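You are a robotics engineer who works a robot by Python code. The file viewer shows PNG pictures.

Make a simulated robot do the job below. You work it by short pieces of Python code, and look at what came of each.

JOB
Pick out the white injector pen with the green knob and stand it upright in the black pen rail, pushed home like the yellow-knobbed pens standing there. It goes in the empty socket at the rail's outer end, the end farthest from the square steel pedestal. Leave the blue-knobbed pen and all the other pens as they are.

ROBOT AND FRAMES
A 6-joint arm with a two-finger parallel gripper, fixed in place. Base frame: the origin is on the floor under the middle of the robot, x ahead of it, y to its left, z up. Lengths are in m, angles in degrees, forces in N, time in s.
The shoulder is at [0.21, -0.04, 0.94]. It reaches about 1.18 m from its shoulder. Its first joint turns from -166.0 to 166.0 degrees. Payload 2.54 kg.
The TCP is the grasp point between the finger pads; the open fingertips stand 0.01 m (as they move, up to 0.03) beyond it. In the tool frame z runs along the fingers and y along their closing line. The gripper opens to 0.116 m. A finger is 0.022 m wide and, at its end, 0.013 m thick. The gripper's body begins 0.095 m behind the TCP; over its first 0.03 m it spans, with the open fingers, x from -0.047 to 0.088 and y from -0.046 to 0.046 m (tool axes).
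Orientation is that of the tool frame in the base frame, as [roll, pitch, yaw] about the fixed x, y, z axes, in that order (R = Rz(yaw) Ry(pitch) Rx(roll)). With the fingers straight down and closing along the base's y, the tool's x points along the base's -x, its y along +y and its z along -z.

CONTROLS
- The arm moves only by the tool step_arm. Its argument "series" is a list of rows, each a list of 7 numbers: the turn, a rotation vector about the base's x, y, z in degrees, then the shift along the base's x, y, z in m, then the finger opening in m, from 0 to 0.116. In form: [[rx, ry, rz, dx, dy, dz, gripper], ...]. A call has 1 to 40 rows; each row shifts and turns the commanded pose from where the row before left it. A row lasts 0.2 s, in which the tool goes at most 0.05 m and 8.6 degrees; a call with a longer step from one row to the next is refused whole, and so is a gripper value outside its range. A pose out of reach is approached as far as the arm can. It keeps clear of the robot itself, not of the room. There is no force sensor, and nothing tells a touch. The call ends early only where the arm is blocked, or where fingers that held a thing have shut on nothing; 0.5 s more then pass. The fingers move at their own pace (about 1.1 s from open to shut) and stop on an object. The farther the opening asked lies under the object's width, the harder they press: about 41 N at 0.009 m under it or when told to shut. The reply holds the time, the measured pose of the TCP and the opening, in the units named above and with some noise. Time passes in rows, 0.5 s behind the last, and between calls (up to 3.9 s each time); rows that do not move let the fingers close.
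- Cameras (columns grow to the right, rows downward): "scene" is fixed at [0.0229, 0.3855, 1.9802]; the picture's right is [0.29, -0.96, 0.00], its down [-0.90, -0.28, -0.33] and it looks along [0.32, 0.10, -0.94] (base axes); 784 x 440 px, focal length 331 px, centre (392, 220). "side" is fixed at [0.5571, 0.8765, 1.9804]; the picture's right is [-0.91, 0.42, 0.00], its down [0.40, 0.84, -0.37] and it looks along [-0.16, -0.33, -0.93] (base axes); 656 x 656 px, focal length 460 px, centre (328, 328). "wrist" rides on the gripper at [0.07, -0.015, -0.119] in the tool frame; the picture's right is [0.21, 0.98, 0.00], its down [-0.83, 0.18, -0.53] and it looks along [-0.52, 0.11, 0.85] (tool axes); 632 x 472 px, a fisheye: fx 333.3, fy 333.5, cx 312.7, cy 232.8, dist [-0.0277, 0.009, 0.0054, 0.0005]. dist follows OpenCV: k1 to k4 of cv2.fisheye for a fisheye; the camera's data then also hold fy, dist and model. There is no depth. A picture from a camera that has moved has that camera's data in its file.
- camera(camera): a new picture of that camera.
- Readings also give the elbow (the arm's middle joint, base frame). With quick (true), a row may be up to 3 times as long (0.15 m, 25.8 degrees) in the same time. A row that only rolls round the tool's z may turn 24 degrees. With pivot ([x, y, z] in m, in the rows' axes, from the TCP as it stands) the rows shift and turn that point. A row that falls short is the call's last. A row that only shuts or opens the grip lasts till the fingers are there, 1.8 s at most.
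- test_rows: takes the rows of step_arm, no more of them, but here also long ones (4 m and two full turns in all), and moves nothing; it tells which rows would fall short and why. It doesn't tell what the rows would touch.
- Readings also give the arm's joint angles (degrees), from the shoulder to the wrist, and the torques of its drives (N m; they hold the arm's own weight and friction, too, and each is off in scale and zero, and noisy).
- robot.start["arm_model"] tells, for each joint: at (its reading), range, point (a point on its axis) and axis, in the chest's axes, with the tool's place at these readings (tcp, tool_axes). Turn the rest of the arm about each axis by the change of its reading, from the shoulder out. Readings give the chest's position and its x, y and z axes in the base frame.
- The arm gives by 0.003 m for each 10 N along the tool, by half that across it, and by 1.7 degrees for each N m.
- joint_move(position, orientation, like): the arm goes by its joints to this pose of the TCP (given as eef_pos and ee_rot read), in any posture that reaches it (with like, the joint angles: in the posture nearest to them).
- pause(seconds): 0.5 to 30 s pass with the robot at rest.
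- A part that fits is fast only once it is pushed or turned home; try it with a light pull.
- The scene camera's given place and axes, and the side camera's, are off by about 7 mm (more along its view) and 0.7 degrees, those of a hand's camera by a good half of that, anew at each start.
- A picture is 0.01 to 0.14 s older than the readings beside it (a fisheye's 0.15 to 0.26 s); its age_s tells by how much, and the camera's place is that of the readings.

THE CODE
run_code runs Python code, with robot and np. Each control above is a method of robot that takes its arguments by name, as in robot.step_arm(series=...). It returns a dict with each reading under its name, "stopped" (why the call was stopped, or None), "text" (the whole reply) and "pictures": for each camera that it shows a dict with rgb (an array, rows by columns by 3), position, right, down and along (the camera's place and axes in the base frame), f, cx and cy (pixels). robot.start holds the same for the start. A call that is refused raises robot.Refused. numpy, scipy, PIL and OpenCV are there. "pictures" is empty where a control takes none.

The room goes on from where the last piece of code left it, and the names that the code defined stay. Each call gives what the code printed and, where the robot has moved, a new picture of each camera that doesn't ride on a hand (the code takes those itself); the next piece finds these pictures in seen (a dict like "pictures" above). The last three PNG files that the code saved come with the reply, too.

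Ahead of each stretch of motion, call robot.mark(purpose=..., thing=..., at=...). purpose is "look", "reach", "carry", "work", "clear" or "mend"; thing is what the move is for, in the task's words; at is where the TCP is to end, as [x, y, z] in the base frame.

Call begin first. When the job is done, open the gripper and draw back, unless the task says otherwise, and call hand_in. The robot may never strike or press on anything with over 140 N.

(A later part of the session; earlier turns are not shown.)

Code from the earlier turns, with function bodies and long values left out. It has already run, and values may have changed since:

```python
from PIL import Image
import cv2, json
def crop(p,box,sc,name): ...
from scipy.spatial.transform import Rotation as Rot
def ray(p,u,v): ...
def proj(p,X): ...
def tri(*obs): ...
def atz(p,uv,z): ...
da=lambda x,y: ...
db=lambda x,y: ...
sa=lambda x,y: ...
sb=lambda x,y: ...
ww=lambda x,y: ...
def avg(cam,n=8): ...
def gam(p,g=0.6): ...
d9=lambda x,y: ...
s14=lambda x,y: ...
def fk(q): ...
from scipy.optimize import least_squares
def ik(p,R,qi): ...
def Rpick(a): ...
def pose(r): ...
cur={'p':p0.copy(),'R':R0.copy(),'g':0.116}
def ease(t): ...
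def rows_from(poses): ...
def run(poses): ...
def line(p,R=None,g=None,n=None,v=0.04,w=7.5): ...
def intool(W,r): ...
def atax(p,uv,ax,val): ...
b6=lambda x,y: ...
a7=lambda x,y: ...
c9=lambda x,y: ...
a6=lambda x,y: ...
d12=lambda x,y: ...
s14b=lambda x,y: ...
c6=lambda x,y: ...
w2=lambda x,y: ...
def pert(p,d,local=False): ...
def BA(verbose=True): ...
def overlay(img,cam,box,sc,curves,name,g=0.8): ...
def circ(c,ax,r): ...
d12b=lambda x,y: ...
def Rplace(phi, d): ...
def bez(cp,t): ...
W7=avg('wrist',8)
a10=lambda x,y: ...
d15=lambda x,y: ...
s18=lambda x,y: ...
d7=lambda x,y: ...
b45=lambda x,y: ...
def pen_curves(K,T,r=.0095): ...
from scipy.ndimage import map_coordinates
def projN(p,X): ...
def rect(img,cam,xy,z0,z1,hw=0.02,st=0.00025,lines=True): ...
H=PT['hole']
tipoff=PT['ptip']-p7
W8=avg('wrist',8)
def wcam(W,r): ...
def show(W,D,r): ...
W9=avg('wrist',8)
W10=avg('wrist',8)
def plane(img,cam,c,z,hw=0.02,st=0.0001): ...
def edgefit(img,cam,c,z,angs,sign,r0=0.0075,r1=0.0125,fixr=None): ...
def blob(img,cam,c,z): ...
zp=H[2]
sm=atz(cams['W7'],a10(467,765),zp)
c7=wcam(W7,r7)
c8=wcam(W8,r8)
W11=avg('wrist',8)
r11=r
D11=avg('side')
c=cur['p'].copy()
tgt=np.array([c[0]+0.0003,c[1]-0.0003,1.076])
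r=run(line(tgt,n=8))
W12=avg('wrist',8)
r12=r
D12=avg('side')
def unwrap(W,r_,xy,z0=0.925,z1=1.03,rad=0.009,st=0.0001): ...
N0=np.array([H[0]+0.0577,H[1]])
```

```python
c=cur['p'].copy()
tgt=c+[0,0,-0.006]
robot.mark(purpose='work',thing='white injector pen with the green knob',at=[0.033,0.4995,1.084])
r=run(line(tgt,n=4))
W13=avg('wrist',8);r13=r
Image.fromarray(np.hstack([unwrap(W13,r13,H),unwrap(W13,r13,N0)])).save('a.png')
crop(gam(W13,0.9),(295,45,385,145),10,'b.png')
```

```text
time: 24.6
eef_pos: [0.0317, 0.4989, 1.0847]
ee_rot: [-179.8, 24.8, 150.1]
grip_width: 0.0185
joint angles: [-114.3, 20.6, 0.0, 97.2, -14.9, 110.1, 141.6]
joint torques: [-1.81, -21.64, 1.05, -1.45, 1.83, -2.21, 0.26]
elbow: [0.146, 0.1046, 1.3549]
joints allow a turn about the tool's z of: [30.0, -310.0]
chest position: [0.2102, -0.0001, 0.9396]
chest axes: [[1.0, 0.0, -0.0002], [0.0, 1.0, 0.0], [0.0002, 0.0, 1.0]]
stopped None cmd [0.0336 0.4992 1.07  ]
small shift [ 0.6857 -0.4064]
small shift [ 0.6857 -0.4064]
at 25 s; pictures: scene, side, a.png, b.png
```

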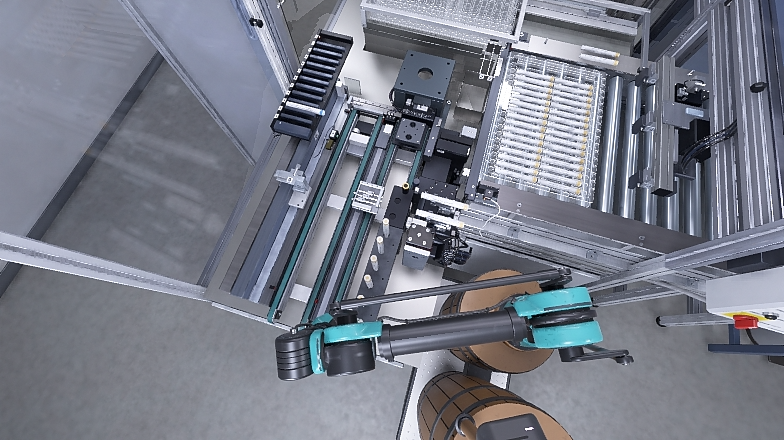

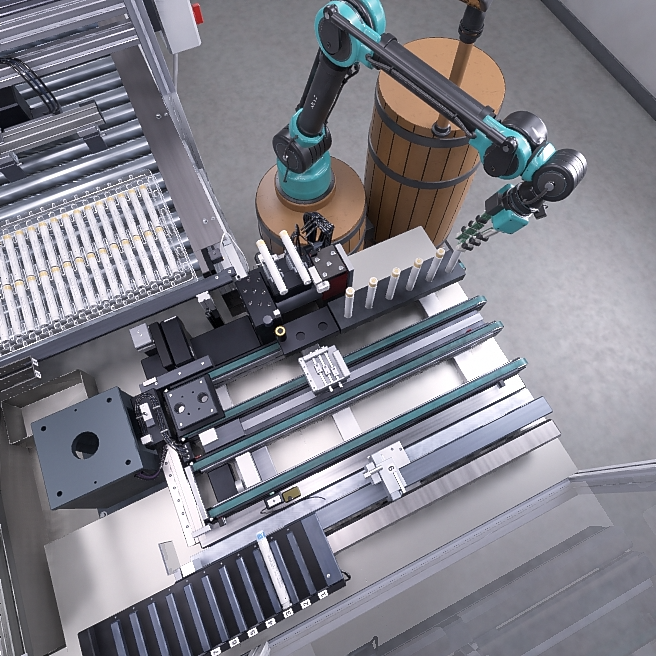

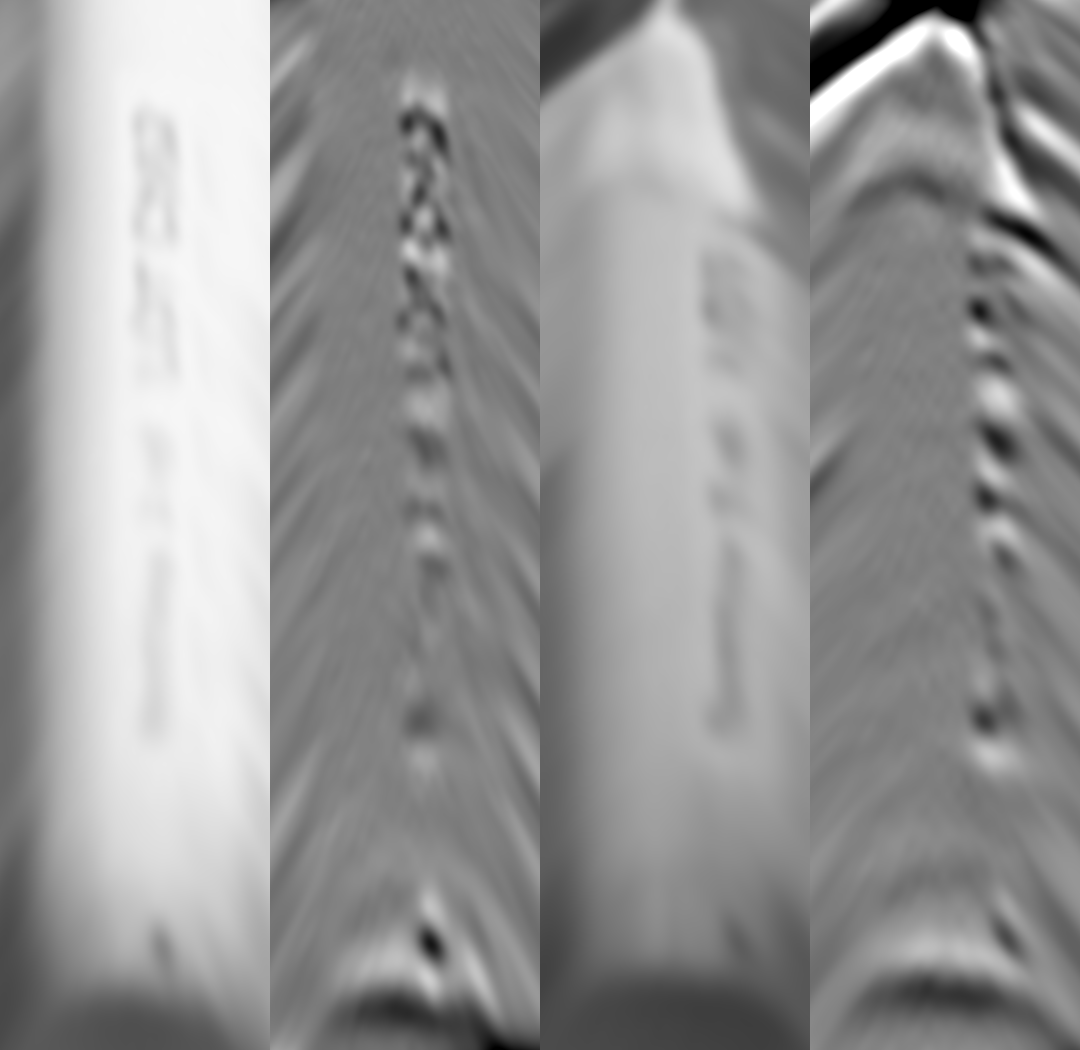

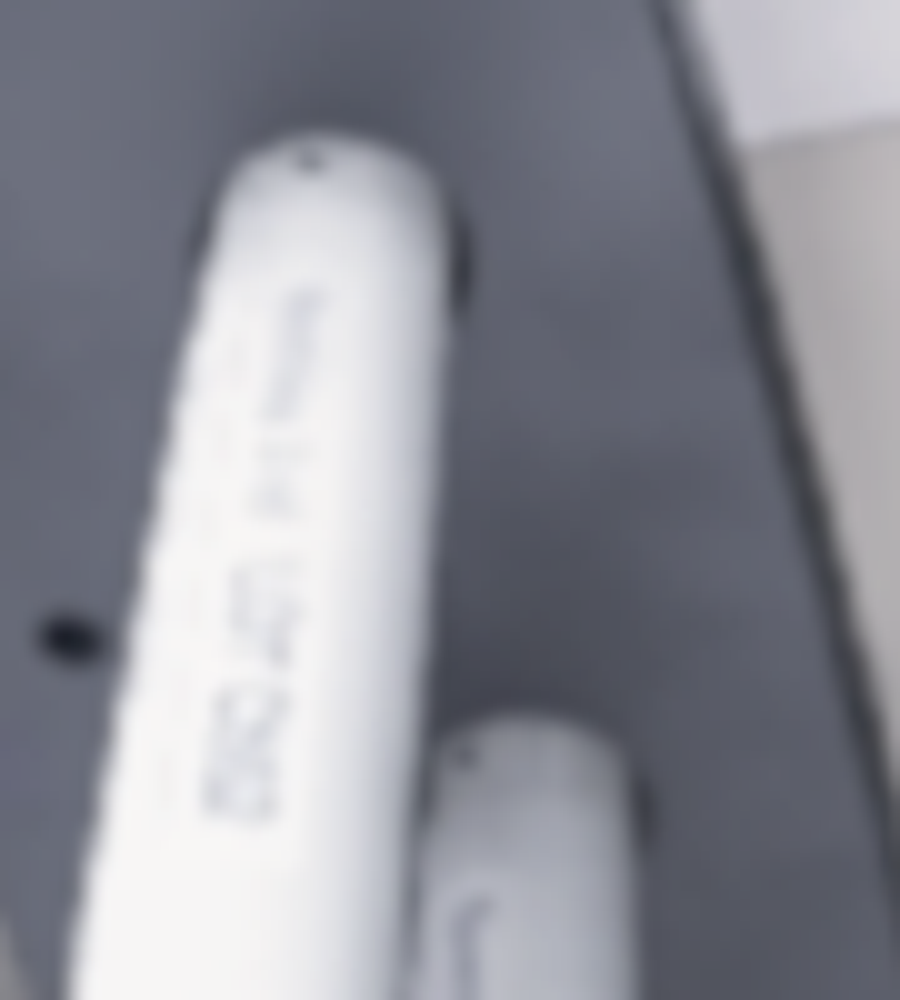

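```python
c=cur['p'].copy()
tgt=np.array([c[0],c[1],1.0858])
robot.mark(purpose='work',thing='white injector pen with the green knob',at=[0.033,0.4995,1.085])
r=run(line(tgt,n=5))
W14=avg('wrist',8);r14=r
Image.fromarray(np.hstack([unwrap(W14,r14,H),unwrap(W14,r14,N0)])).save('a.png')
crop(gam(W14,0.9),(295,45,385,145),10,'b.png')
```

```text
time: 25.8
eef_pos: [0.0331, 0.5004, 1.0864]
ee_rot: [-179.5, 24.5, 150.2]
grip_width: 0.0185
joint angles: [-114.1, 20.5, 0.0, 96.7, -14.6, 109.8, 141.5]
joint torques: [-1.34, -27.73, 0.7, -16.19, -0.72, 0.32, 0.29]
elbow: [0.1442, 0.1057, 1.3565]
joints allow a turn about the tool's z of: [30.0, -310.0]
chest position: [0.2106, 0.001, 0.9398]
chest axes: [[1.0, 0.0, -0.0003], [0.0, 1.0, -0.0013], [0.0003, 0.0013, 1.0]]
stopped None cmd [0.0336 0.4992 1.0858]
small shift [2.0699 0.8117]
small shift [2.0699 0.8117]
at 26 s; pictures: scene, side, a.png, b.png
```

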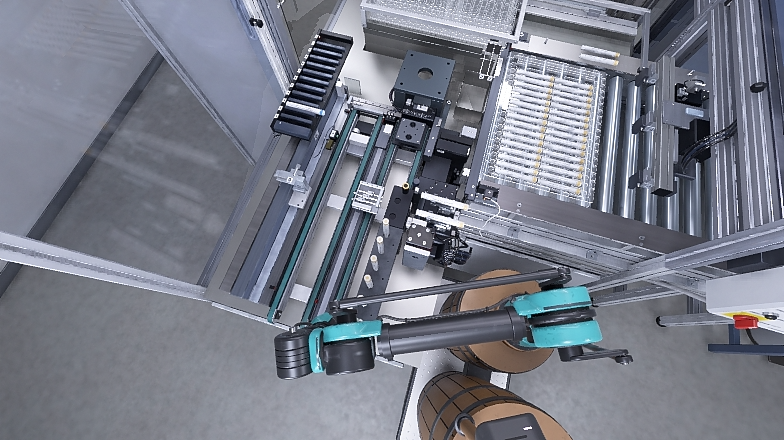

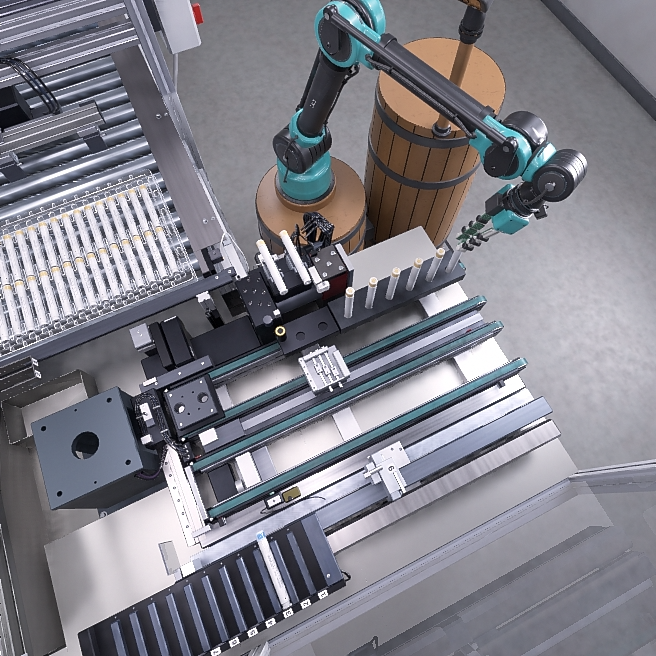

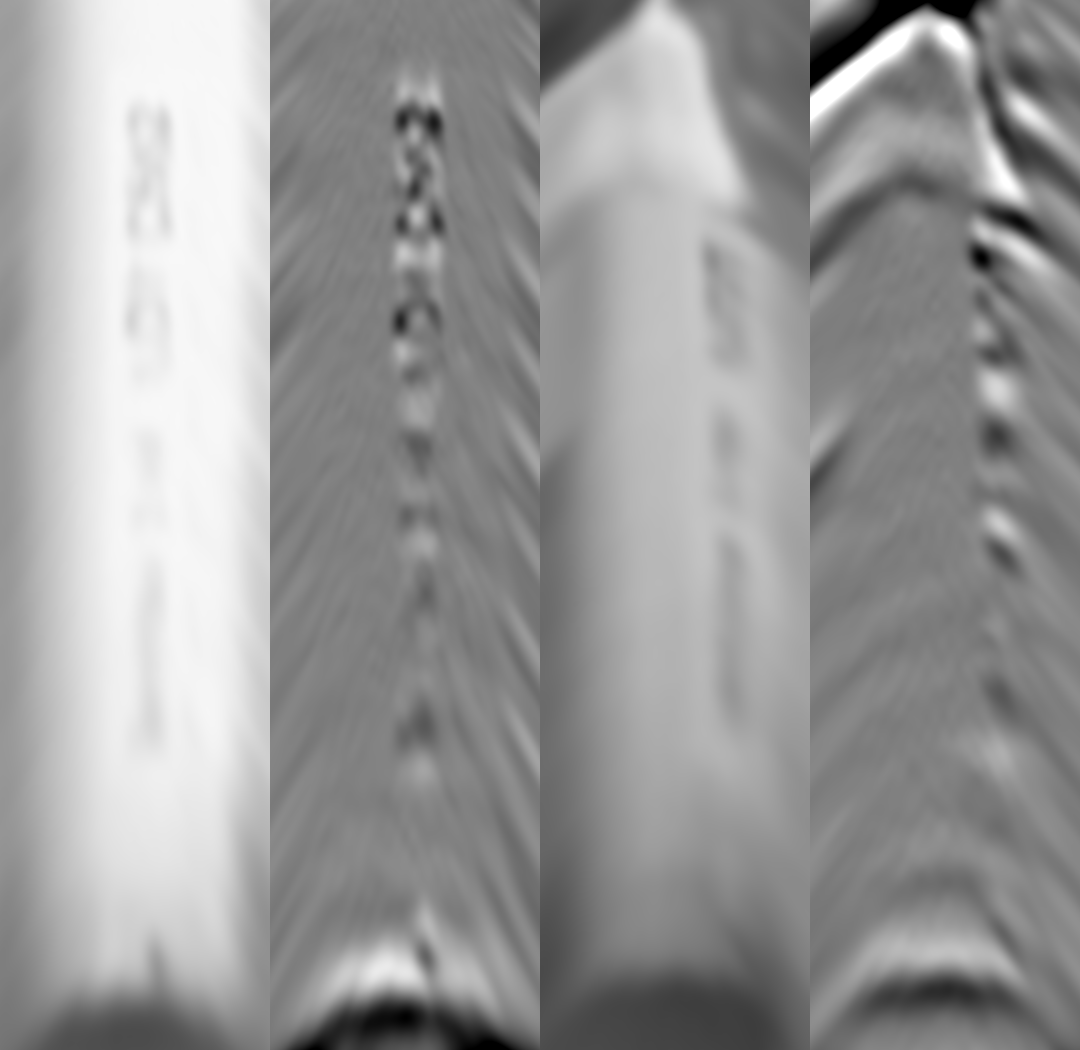

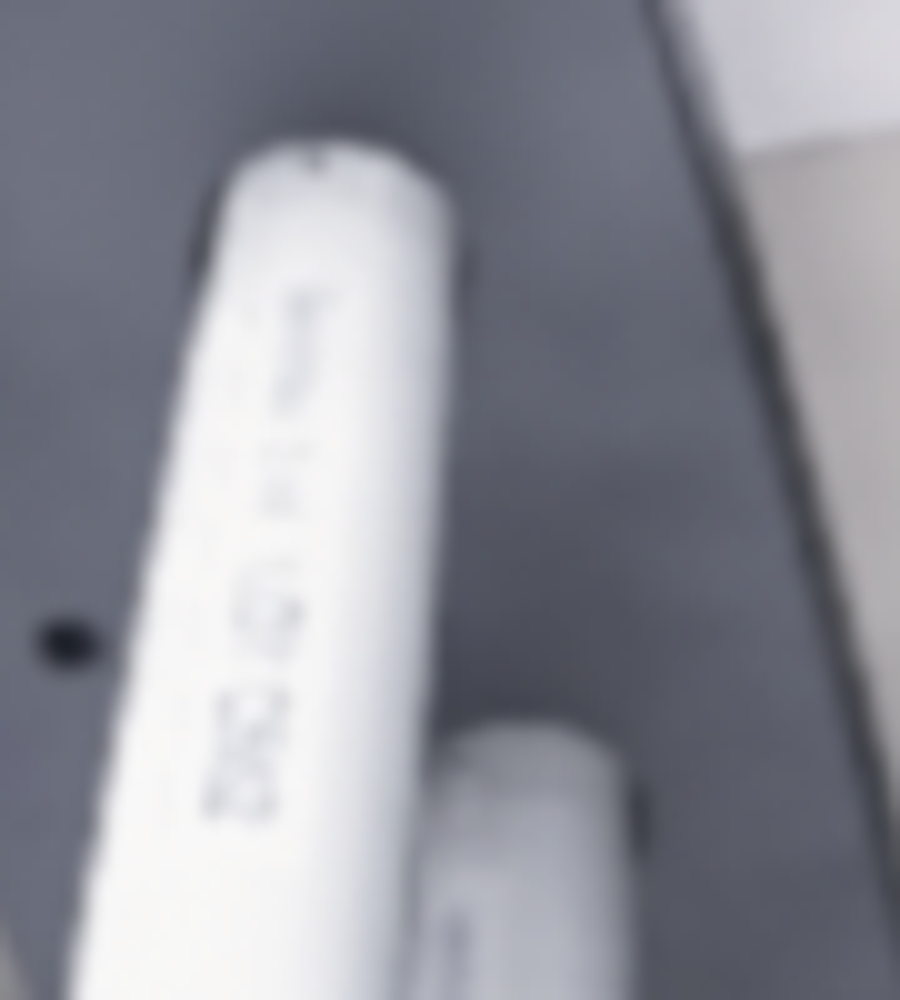

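```python
c=cur['p'].copy()
robot.mark(purpose='work',thing='white injector pen with the green knob',at=[0.033,0.4995,1.086])
r=run(line(c+[0,0,0.0025],n=2))
W15=avg('wrist',8);r15=r
Image.fromarray(np.hstack([unwrap(W15,r15,H),unwrap(W15,r15,N0)])).save('a.png')
crop(gam(W15,0.9),(295,45,385,145),10,'b.png')
```

```text
time: 26.5
eef_pos: [0.0332, 0.5009, 1.0889]
ee_rot: [-179.6, 24.5, 150.1]
grip_width: 0.0185
joint angles: [-114.1, 20.3, 0.0, 96.4, -14.7, 109.7, 141.6]
joint torques: [-1.44, -28.0, 0.7, -16.03, -0.67, 0.39, 0.27]
elbow: [0.1468, 0.1037, 1.3543]
joints allow a turn about the tool's z of: [30.0, -310.0]
chest position: [0.2106, 0.001, 0.9399]
chest axes: [[1.0, 0.0, -0.0002], [0.0, 1.0, -0.0013], [0.0002, 0.0013, 1.0]]
stopped None cmd [0.0336 0.4992 1.0883]
small shift [0.0637 2.2705]
small shift [0.0637 2.2705]
at 27 s; pictures: scene, side, a.png, b.png
```

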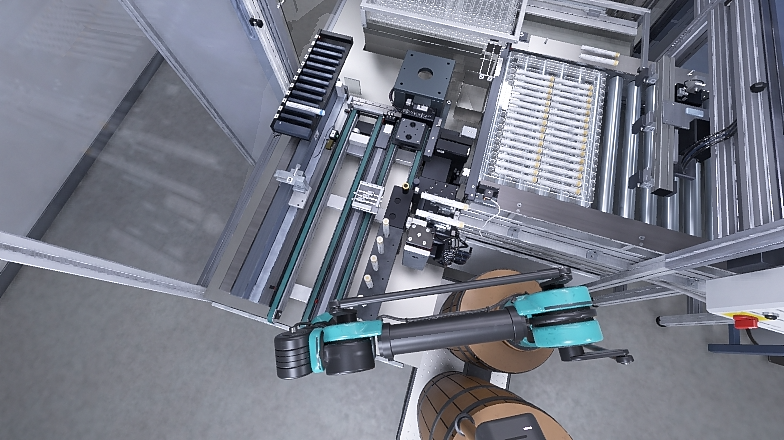

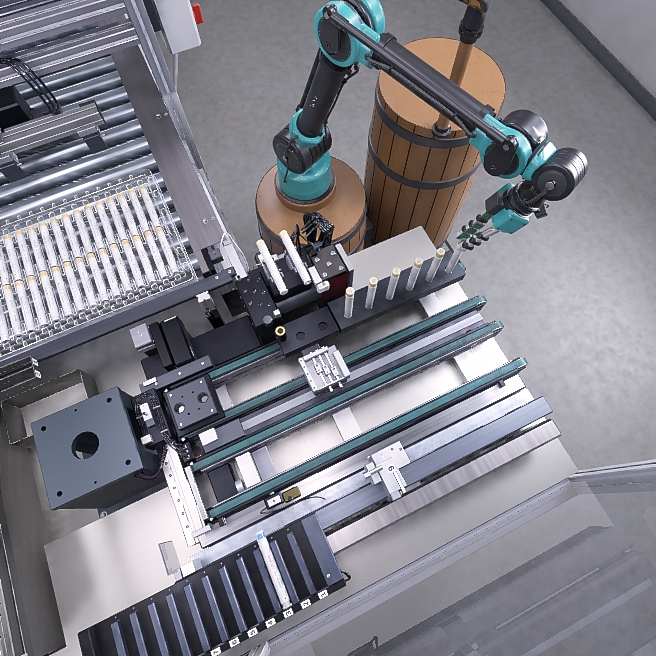

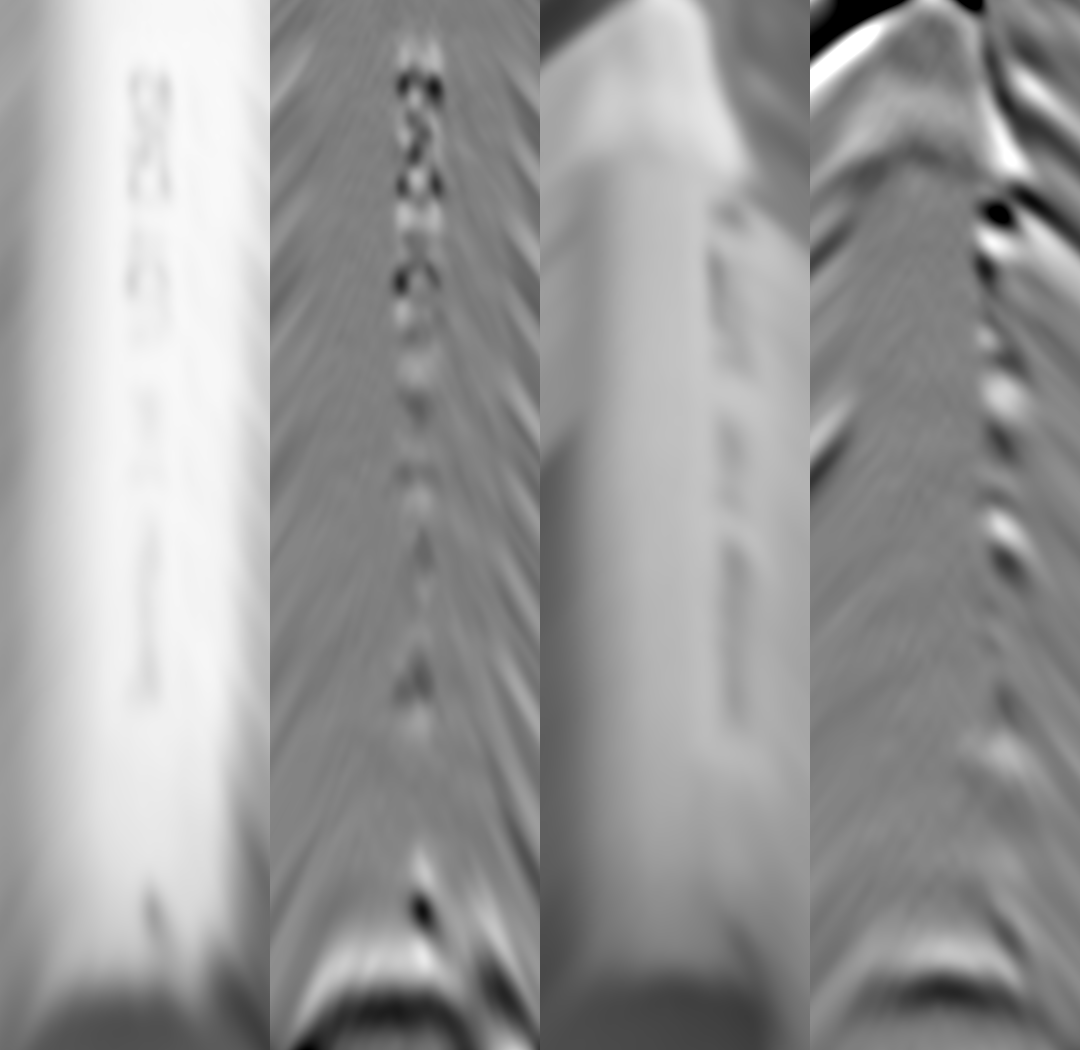

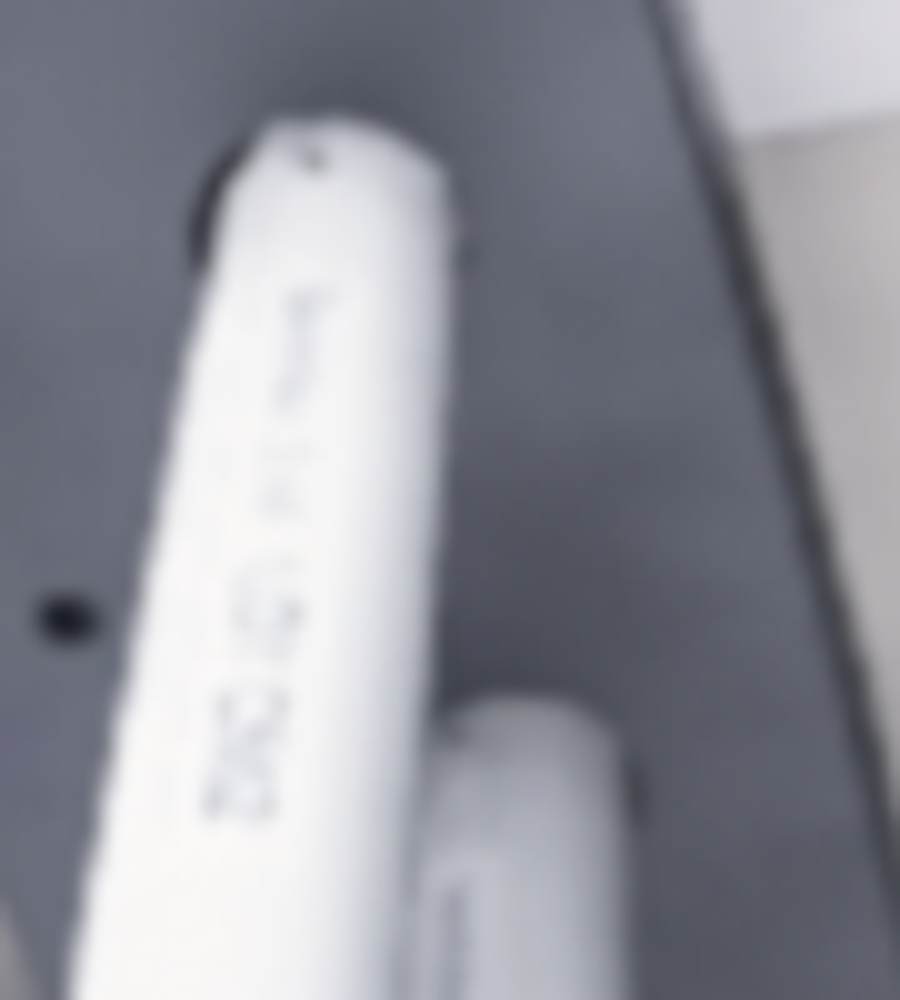

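```python
def g8(W): return cv2.cvtColor(W['rgb'],cv2.COLOR_RGB2GRAY)
def norm8(W):
    g=g8(W).astype(np.float32);h=g-cv2.GaussianBlur(g,(0,0),6);return (128+h*2).clip(0,255).astype(np.uint8)
mask=np.full((472,632),255,np.uint8)
cv2.fillPoly(mask,[np.array([[300,40],[355,40],[355,170],[400,200],[425,290],[455,410],[560,425],[560,472],[0,472],[0,200],[80,130],[170,130],[170,220],[110,300],[80,390],[150,380],[205,260],[240,170],[285,155]])],0)
mask[:60,:60]=0;mask[:60,-60:]=0;mask[-60:,-60:]=0
ref=norm8(W12);pts=cv2.goodFeaturesToTrack(ref,400,0.02,7,mask=mask)
def lk(Wa,Wb,p,init=None,win=15):
    q,st,e=cv2.calcOpticalFlowPyrLK(norm8(Wa),norm8(Wb),p,None if init is None else init.copy(),winSize=(win,win),maxLevel=3 if init is None else 0,flags=0 if init is None else cv2.OPTFLOW_USE_INITIAL_FLOW,criteria=(3,60,0.001));return q
q8=lk(W12,W8,pts);q7=lk(W8,W7,q8)
c12=wcam(W12,r12);X=[];keep=[]
for i in range(len(pts)):
    x,e=tri((c12,pts[i,0]),(c8,q8[i,0]),(c7,q7[i,0]))
    if max(np.linalg.norm(proj(cc,x)-uv) for cc,uv in((c12,pts[i,0]),(c8,q8[i,0]),(c7,q7[i,0])))<2: X.append(x);keep.append(i)
X=np.array(X);P12=pts[keep];dep=np.linalg.norm(X-c12['position'],axis=1)
X=np.array([c12['position']+ray(c12,*P12[i,0])[1]*dep[i] for i in range(len(X))]);print(len(X),np.percentile(dep,[5,50,95]))
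penuv=np.array([[[311,203]],[[312,174]],[[318,121]],[[323,80]]],np.float32);penz=[1.067,1.054,1.013,0.964]
Xp=np.array([atz(c12,u[0],z) for u,z in zip(penuv,penz)]);dp=np.linalg.norm(Xp-c12['position'],axis=1)
def track(W,name):
    q=lk(W12,W,P12)
    def f(d):
        u,v=projN(pert(c12,d),X);return np.r_[u-q[:,0,0],v-q[:,0,1]]
    so=least_squares(f,np.zeros(6),x_scale=1e-3,loss='cauchy',f_scale=0.2);cc=pert(c12,so.x)
    qp=lk(W12,W,penuv,penuv,win=17)
    Xn=np.array([cc['position']+ray(cc,*qp[i,0])[1]*dp[i] for i in range(4)])
    print(name,'cam mm',((cc['position']-c12['position'])*1e3).round(2),'rot',np.degrees(so.x[3:]).round(2),'res',np.median(abs(so.fun)).round(2),'\n   pen px',(qp-penuv).ravel().round(2),'\n   pen mm',((Xn-Xp)*1e3).round(2).tolist())
    return cc
for n,W in(('9',W9),('10',W10),('11',W11),('13',W13),('14',W14),('15',W15)): track(W,n)
```

```text
280 [0.3267 0.8397 2.1242]
9 cam mm [ 0.68 -0.23 15.95] rot [-0.03 -0.03 -0.05] res 0.13 
   pen px [-0.   -0.03 -0.01  0.   -0.01 -0.    0.14 -0.94] 
   pen mm [[0.69, -0.32, 16.01], [0.7, -0.34, 16.02], [0.7, -0.38, 16.02], [0.17, -0.18, 15.68]]
10 cam mm [ 0.72  1.28 17.  ] rot [ 0.17 -0.11 -0.2 ] res 0.13 
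   pen px [-0.02 -0.02 -0.05  0.01  0.01 -0.03  0.17 -1.35] 
   pen mm [[0.3, 1.0, 16.66], [0.25, 0.94, 16.7], [0.08, 0.86, 16.69], [-0.88, 1.05, 16.22]]
11 cam mm [ 0.27  0.76 14.16] rot [ 0.15 -0.09 -0.17] res 0.12 
   pen px [ 0.06 -0.02 -0.05  0.02 -0.02 -0.02  0.11 -0.95] 
   pen mm [[-0.09, 0.57, 13.84], [-0.14, 0.49, 13.88], [-0.3, 0.41, 13.87], [-1.02, 0.53, 13.54]]
13 cam mm [-0.5  -0.62 -0.64] rot [-0.17  0.01  0.08] res 0.09 
   pen px [-0.22  0.16 -0.06  0.13  0.2   0.01  0.51 -0.33] 
   pen mm [[-0.19, -0.74, -0.21], [-0.12, -0.67, -0.25], [0.01, -0.51, -0.31], [0.04, -0.22, -0.45]]
14 cam mm [-0.26  0.52  0.7 ] rot [ 0.04 -0.1  -0.11] res 0.09 
   pen px [-0.7   0.42 -0.07  0.3   0.43  0.11  1.16 -0.79] 
   pen mm [[-0.42, -0.09, 0.82], [-0.37, 0.17, 0.75], [-0.39, 0.36, 0.66], [-0.83, 0.93, 0.3]]
15 cam mm [0.73 0.41 3.37] rot [ 0.09 -0.09 -0.1 ] res 0.09 
   pen px [-0.81  0.39 -0.05  0.31  0.39  0.1   1.16 -1.12] 
   pen mm [[0.47, -0.2, 3.38], [0.55, 0.13, 3.32], [0.48, 0.32, 3.23], [-0.19, 0.98, 2.76]]
at 27 s; pictures: none, as the robot has not moved
```

```python
c=cur['p'].copy()
dR=Rot.from_rotvec(np.cross([0,0,1],[0.0008/0.15,0.0008/0.15,0])).as_matrix()
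tgt=c+np.array([-0.0002,-0.001,0])-(dR@tipoff-tipoff);tgt[2]=1.113
robot.mark(purpose='work',thing='white injector pen with the green knob',at=[float(v) for v in tgt])
r=run(line(tgt,dR@cur['R'],n=5))
W16=avg('wrist',8);r16=r;D16=avg('side')
show(W16,D16,r16)
def tipest(W,name):
    cc=track(W,name);z=zp+0.001+(cc['position']-c12['position'])[2]-0.016
    t=edgefit(W,cc,H+[0.0017,0.0008,0],z,np.arange(67,248,6),-1,r0=.007,r1=.013,fixr=0.0096)
    print('   tip',((t[0][:2]-H[:2])*1e3).round(2),'z',z)
for n,W in(('8',W8),('9',W9),('10',W10),('16',W16)): tipest(W,n)
cc=track(W8,'8');print('hole',(edgefit(W8,cc,H+[0.0017,0.0008,0],zp,np.arange(85,230,8),1,fixr=.0104)[0][:2]-H[:2])*1e3)
cc=track(W16,'16');print('hole',(edgefit(W16,cc,H+[0.0017,0.0008,0],zp,np.arange(75,240,8),1,fixr=.0104)[0][:2]-H[:2])*1e3)
```

```text
time: 28.0
eef_pos: [0.0339, 0.5002, 1.1154]
ee_rot: [-179.7, 24.4, 150.2]
grip_width: 0.0185
joint angles: [-114.0, 20.0, 0.0, 92.9, -14.7, 109.6, 141.5]
joint torques: [-1.37, -27.0, 0.67, -16.19, -0.66, 0.6, 0.22]
elbow: [0.1488, 0.0999, 1.3576]
joints allow a turn about the tool's z of: [30.0, -310.0]
chest position: [0.2106, 0.001, 0.9398]
chest axes: [[1.0, 0.0, -0.0003], [0.0, 1.0, -0.0013], [0.0003, 0.0013, 1.0]]
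stopped None cmd [0.0343 0.4991 1.113 ]
8 cam mm [ 0.76 -0.63 24.95] rot [ 0.14 -0.11 -0.19] res 0.15 
   pen px [ 0.03 -0.04 -0.05  0.01 -0.07 -0.06  0.18 -1.36] 
   pen mm [[0.4, -0.9, 24.67], [0.36, -0.98, 24.71], [0.18, -1.1, 24.7], [-0.74, -0.87, 24.23]]
   tip [ 1.5  -0.64] z 0.9446915382058958
9 cam mm [ 0.68 -0.23 15.95] rot [-0.03 -0.03 -0.05] res 0.13 
   pen px [-0.   -0.03 -0.01  0.   -0.01 -0.    0.14 -0.94] 
   pen mm [[0.69, -0.32, 16.01], [0.7, -0.34, 16.02], [0.7, -0.38, 16.02], [0.17, -0.18, 15.68]]
   tip [2.47 0.06] z 0.9356915481604551
10 cam mm [ 0.72  1.28 17.  ] rot [ 0.17 -0.11 -0.2 ] res 0.13 
   pen px [-0.02 -0.02 -0.05  0.01  0.01 -0.03  0.17 -1.35] 
   pen mm [[0.3, 1.0, 16.66], [0.25, 0.94, 16.7], [0.08, 0.86, 16.69], [-0.88, 1.05, 16.22]]
   tip [1.47 1.12] z 0.9367325890319143
16 cam mm [ 0.95  0.7  29.4 ] rot [ 0.11 -0.04 -0.03] res 0.16 
   pen px [-0.69  0.38 -0.2   0.26  0.38  0.04  1.32 -2.65] 
   pen mm [[0.73, 0.29, 29.36], [0.76, 0.52, 29.3], [0.71, 0.83, 29.2], [-0.8, 1.93, 28.21]]
   tip [1.75 2.19] z 0.9491423333826141
8 cam mm [ 0.76 -0.63 24.95] rot [ 0.14 -0.11 -0.19] res 0.15 
   pen px [ 0.03 -0.04 -0.05  0.01 -0.07 -0.06  0.18 -1.36] 
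   pen mm [[0.4, -0.9, 24.67], [0.36, -0.98, 24.71], [0.18, -1.1, 24.7], [-0.74, -0.87, 24.23]]
hole [1.3204 0.6576]
16 cam mm [ 0.95  0.7  29.4 ] rot [ 0.11 -0.04 -0.03] res 0.16 
   pen px [-0.69  0.38 -0.2   0.26  0.38  0.04  1.32 -2.65] 
   pen mm [[0.73, 0.29, 29.36], [0.76, 0.52, 29.3], [0.71, 0.83, 29.2], [-0.8, 1.93, 28.21]]
hole [1.3586 0.8933]
at 28 s; pictures: scene, side, a.png, b.png, c.png
```

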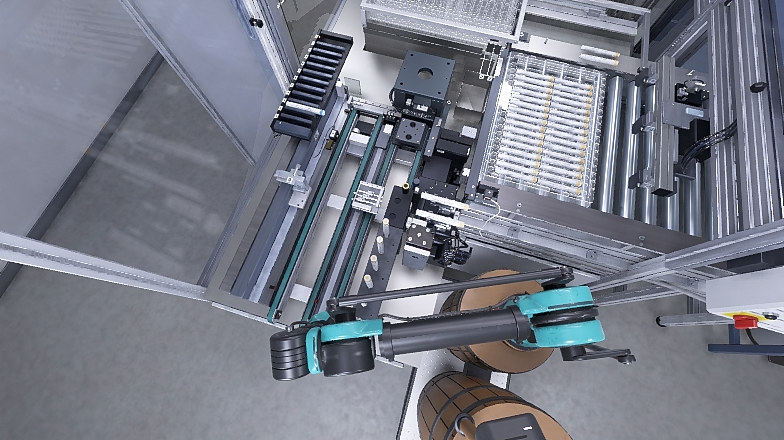

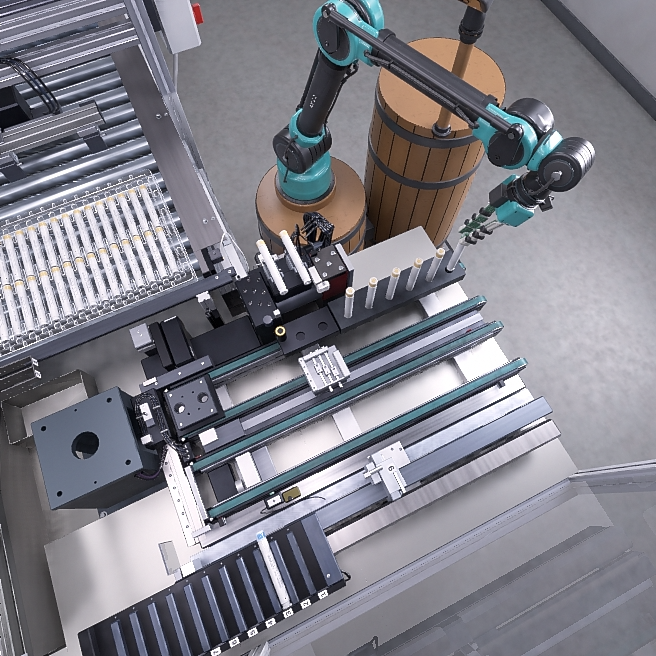

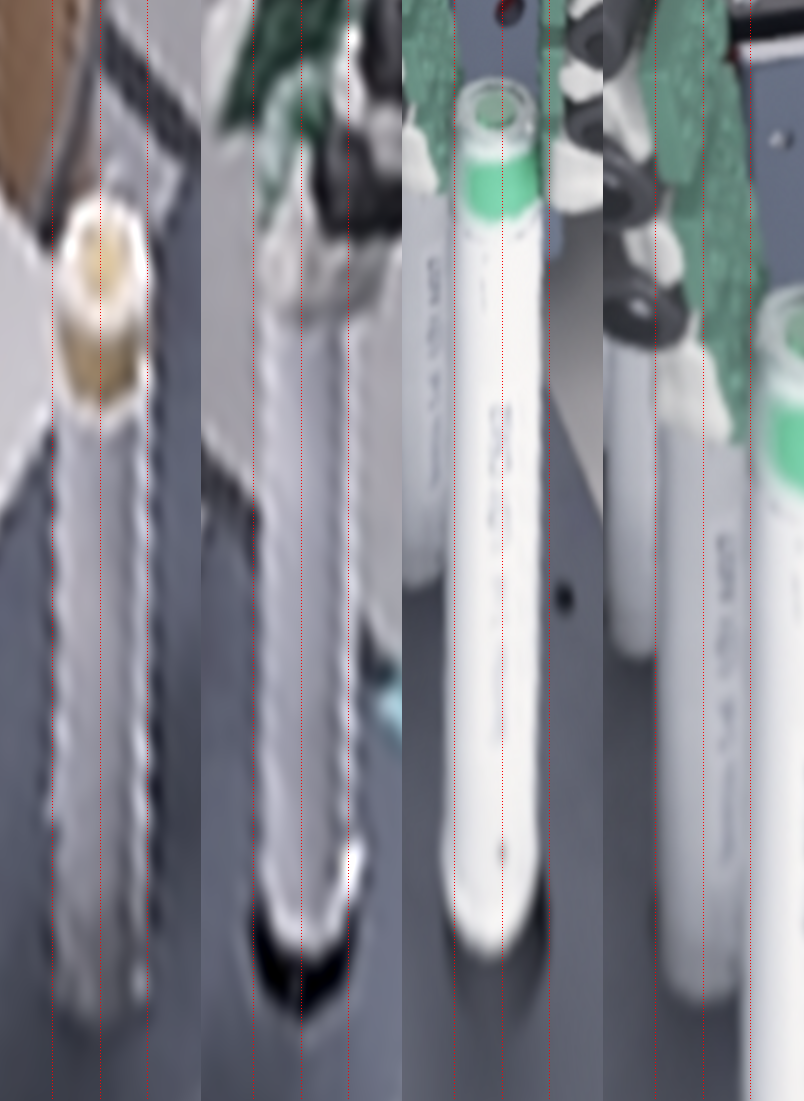

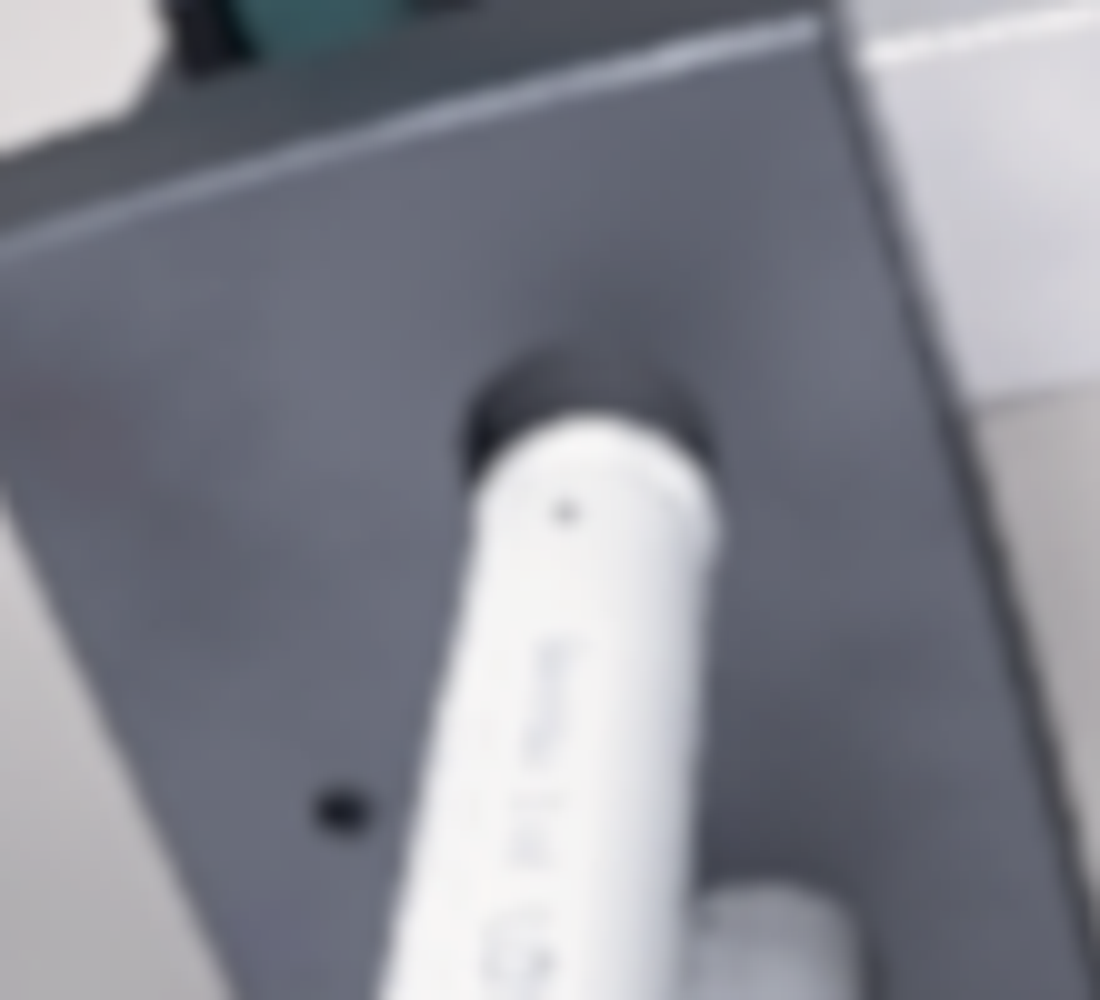

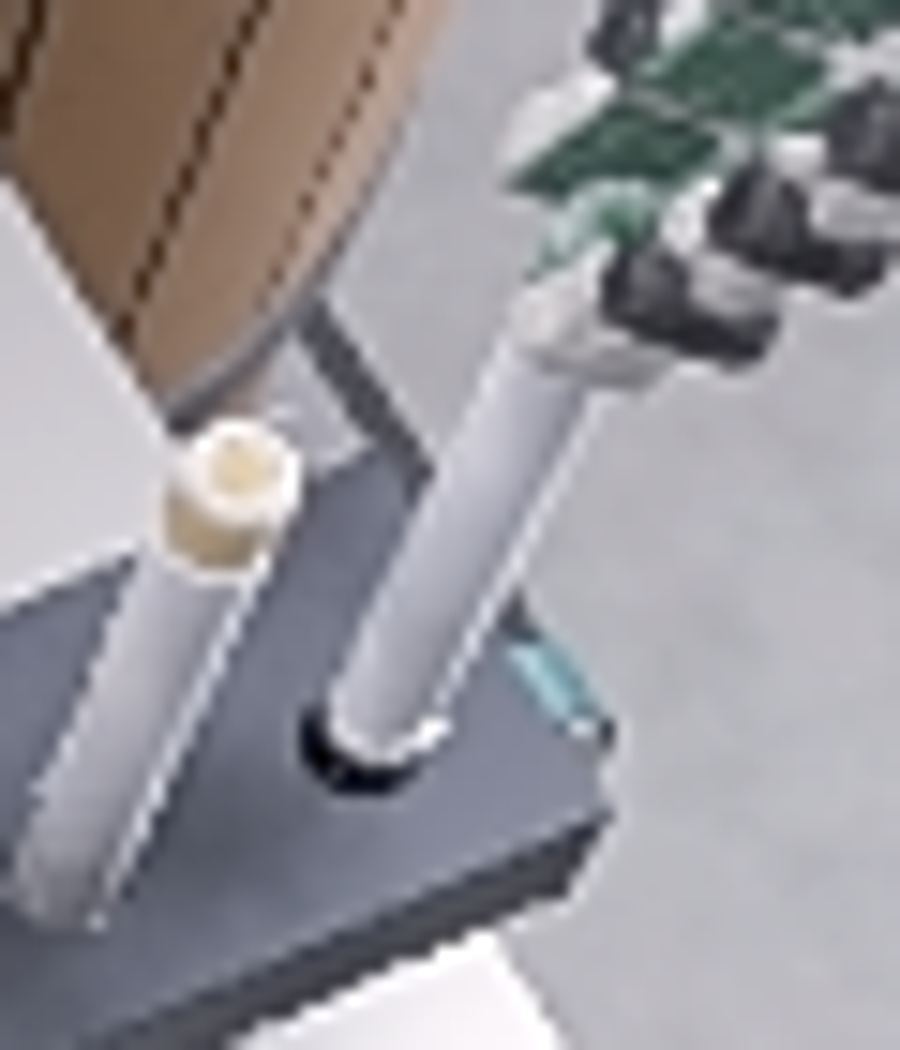

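```python
c=cur['p'].copy()
robot.mark(purpose='work',thing='white injector pen with the green knob',at=[0.034,0.498,1.085])
xy=c[:2]+[0.0,-0.0013]
r=run([(np.r_[xy,z],cur['R'],0.0) for z in(1.110,1.106,1.103,1.1005,1.098,1.096)])
W17=avg('wrist',8);r17=r
track(W17,'17')
crop(gam(W17,0.9),(270,10,380,110),8,'b.png')
```

```text
time: 29.2
eef_pos: [0.0338, 0.4976, 1.099]
ee_rot: [-179.1, 24.0, 150.2]
grip_width: 0.0185
joint angles: [-113.8, 19.9, 0.0, 94.8, -14.1, 109.6, 141.3]
joint torques: [-1.47, -25.0, 0.61, -11.28, -0.05, -0.15, 0.27]
elbow: [0.1496, 0.0975, 1.3593]
joints allow a turn about the tool's z of: [30.0, -310.0]
chest position: [0.2106, 0.0007, 0.9399]
chest axes: [[1.0, 0.0, -0.0003], [0.0, 1.0, -0.001], [0.0003, 0.001, 1.0]]
stopped None cmd [0.0343 0.4978 1.096 ]
17 cam mm [ 1.65 -1.37 17.16] rot [ 0.49 -0.17 -0.31] res 0.13 
   pen px [-0.78  0.36 -0.06  0.31  0.32  0.09  1.25 -2.37] 
   pen mm [[0.6, -2.1, 16.33], [0.58, -1.81, 16.33], [0.17, -1.73, 16.26], [-1.61, -0.83, 15.35]]
at 29 s; pictures: scene, side, b.png
```

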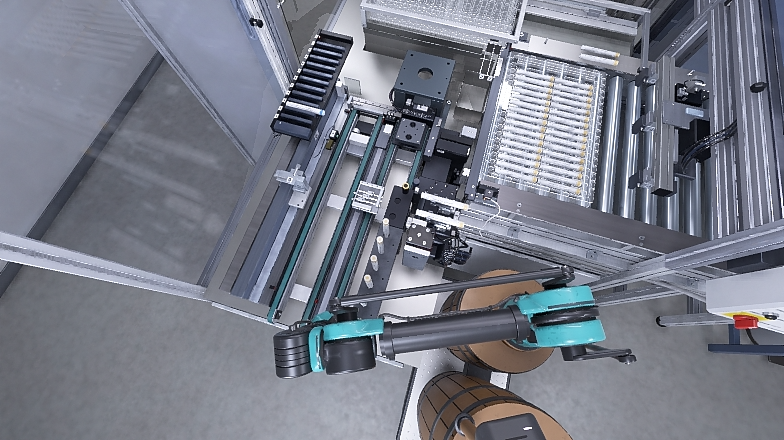

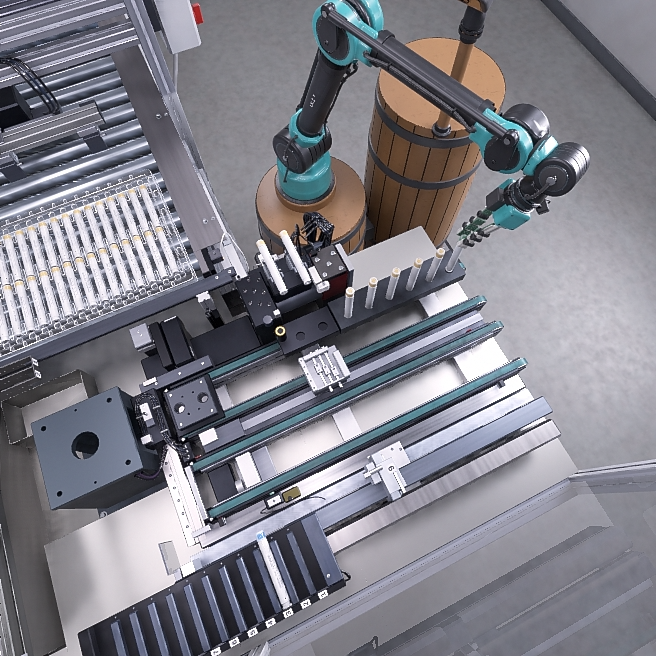

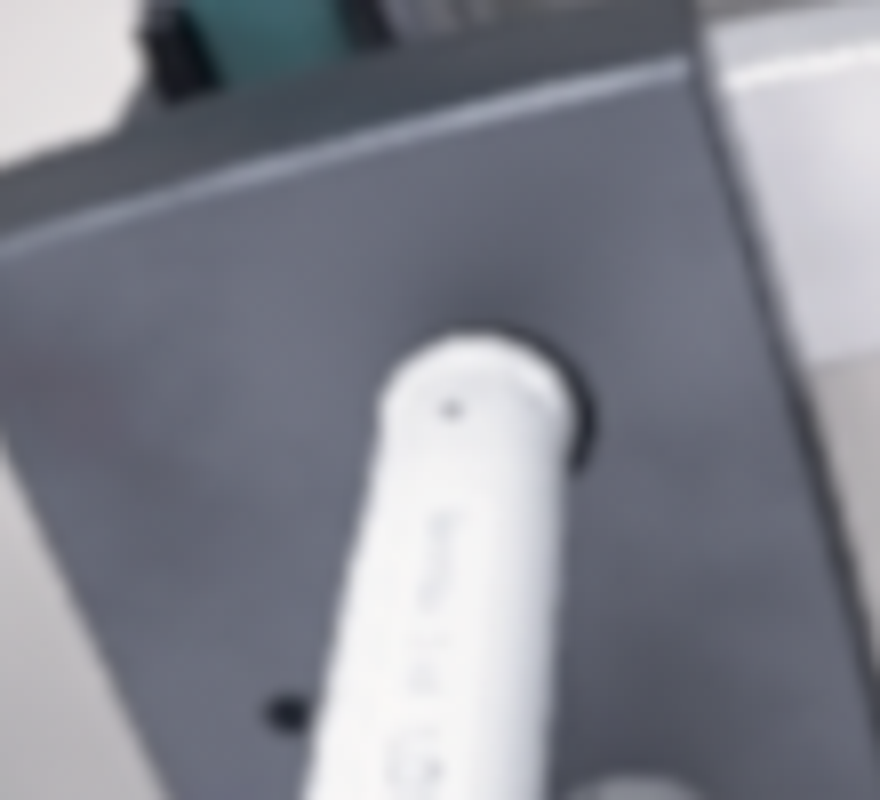

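```python
tipest(W17,'17')
D17=avg('side');show(W17,D17,r17)
print(Rot.from_matrix(cur['R']).as_euler('xyz',degrees=True))
```

```text
17 cam mm [ 1.65 -1.37 17.16] rot [ 0.49 -0.17 -0.31] res 0.13 
   pen px [-0.78  0.36 -0.06  0.31  0.32  0.09  1.25 -2.37] 
   pen mm [[0.6, -2.1, 16.33], [0.58, -1.81, 16.33], [0.17, -1.73, 16.26], [-1.61, -0.83, 15.35]]
   tip [ 0.38 -0.44] z 0.93690068229344
[-179.3002   24.2553  150.2878]
at 29 s; pictures: a.png, b.png, c.png
```

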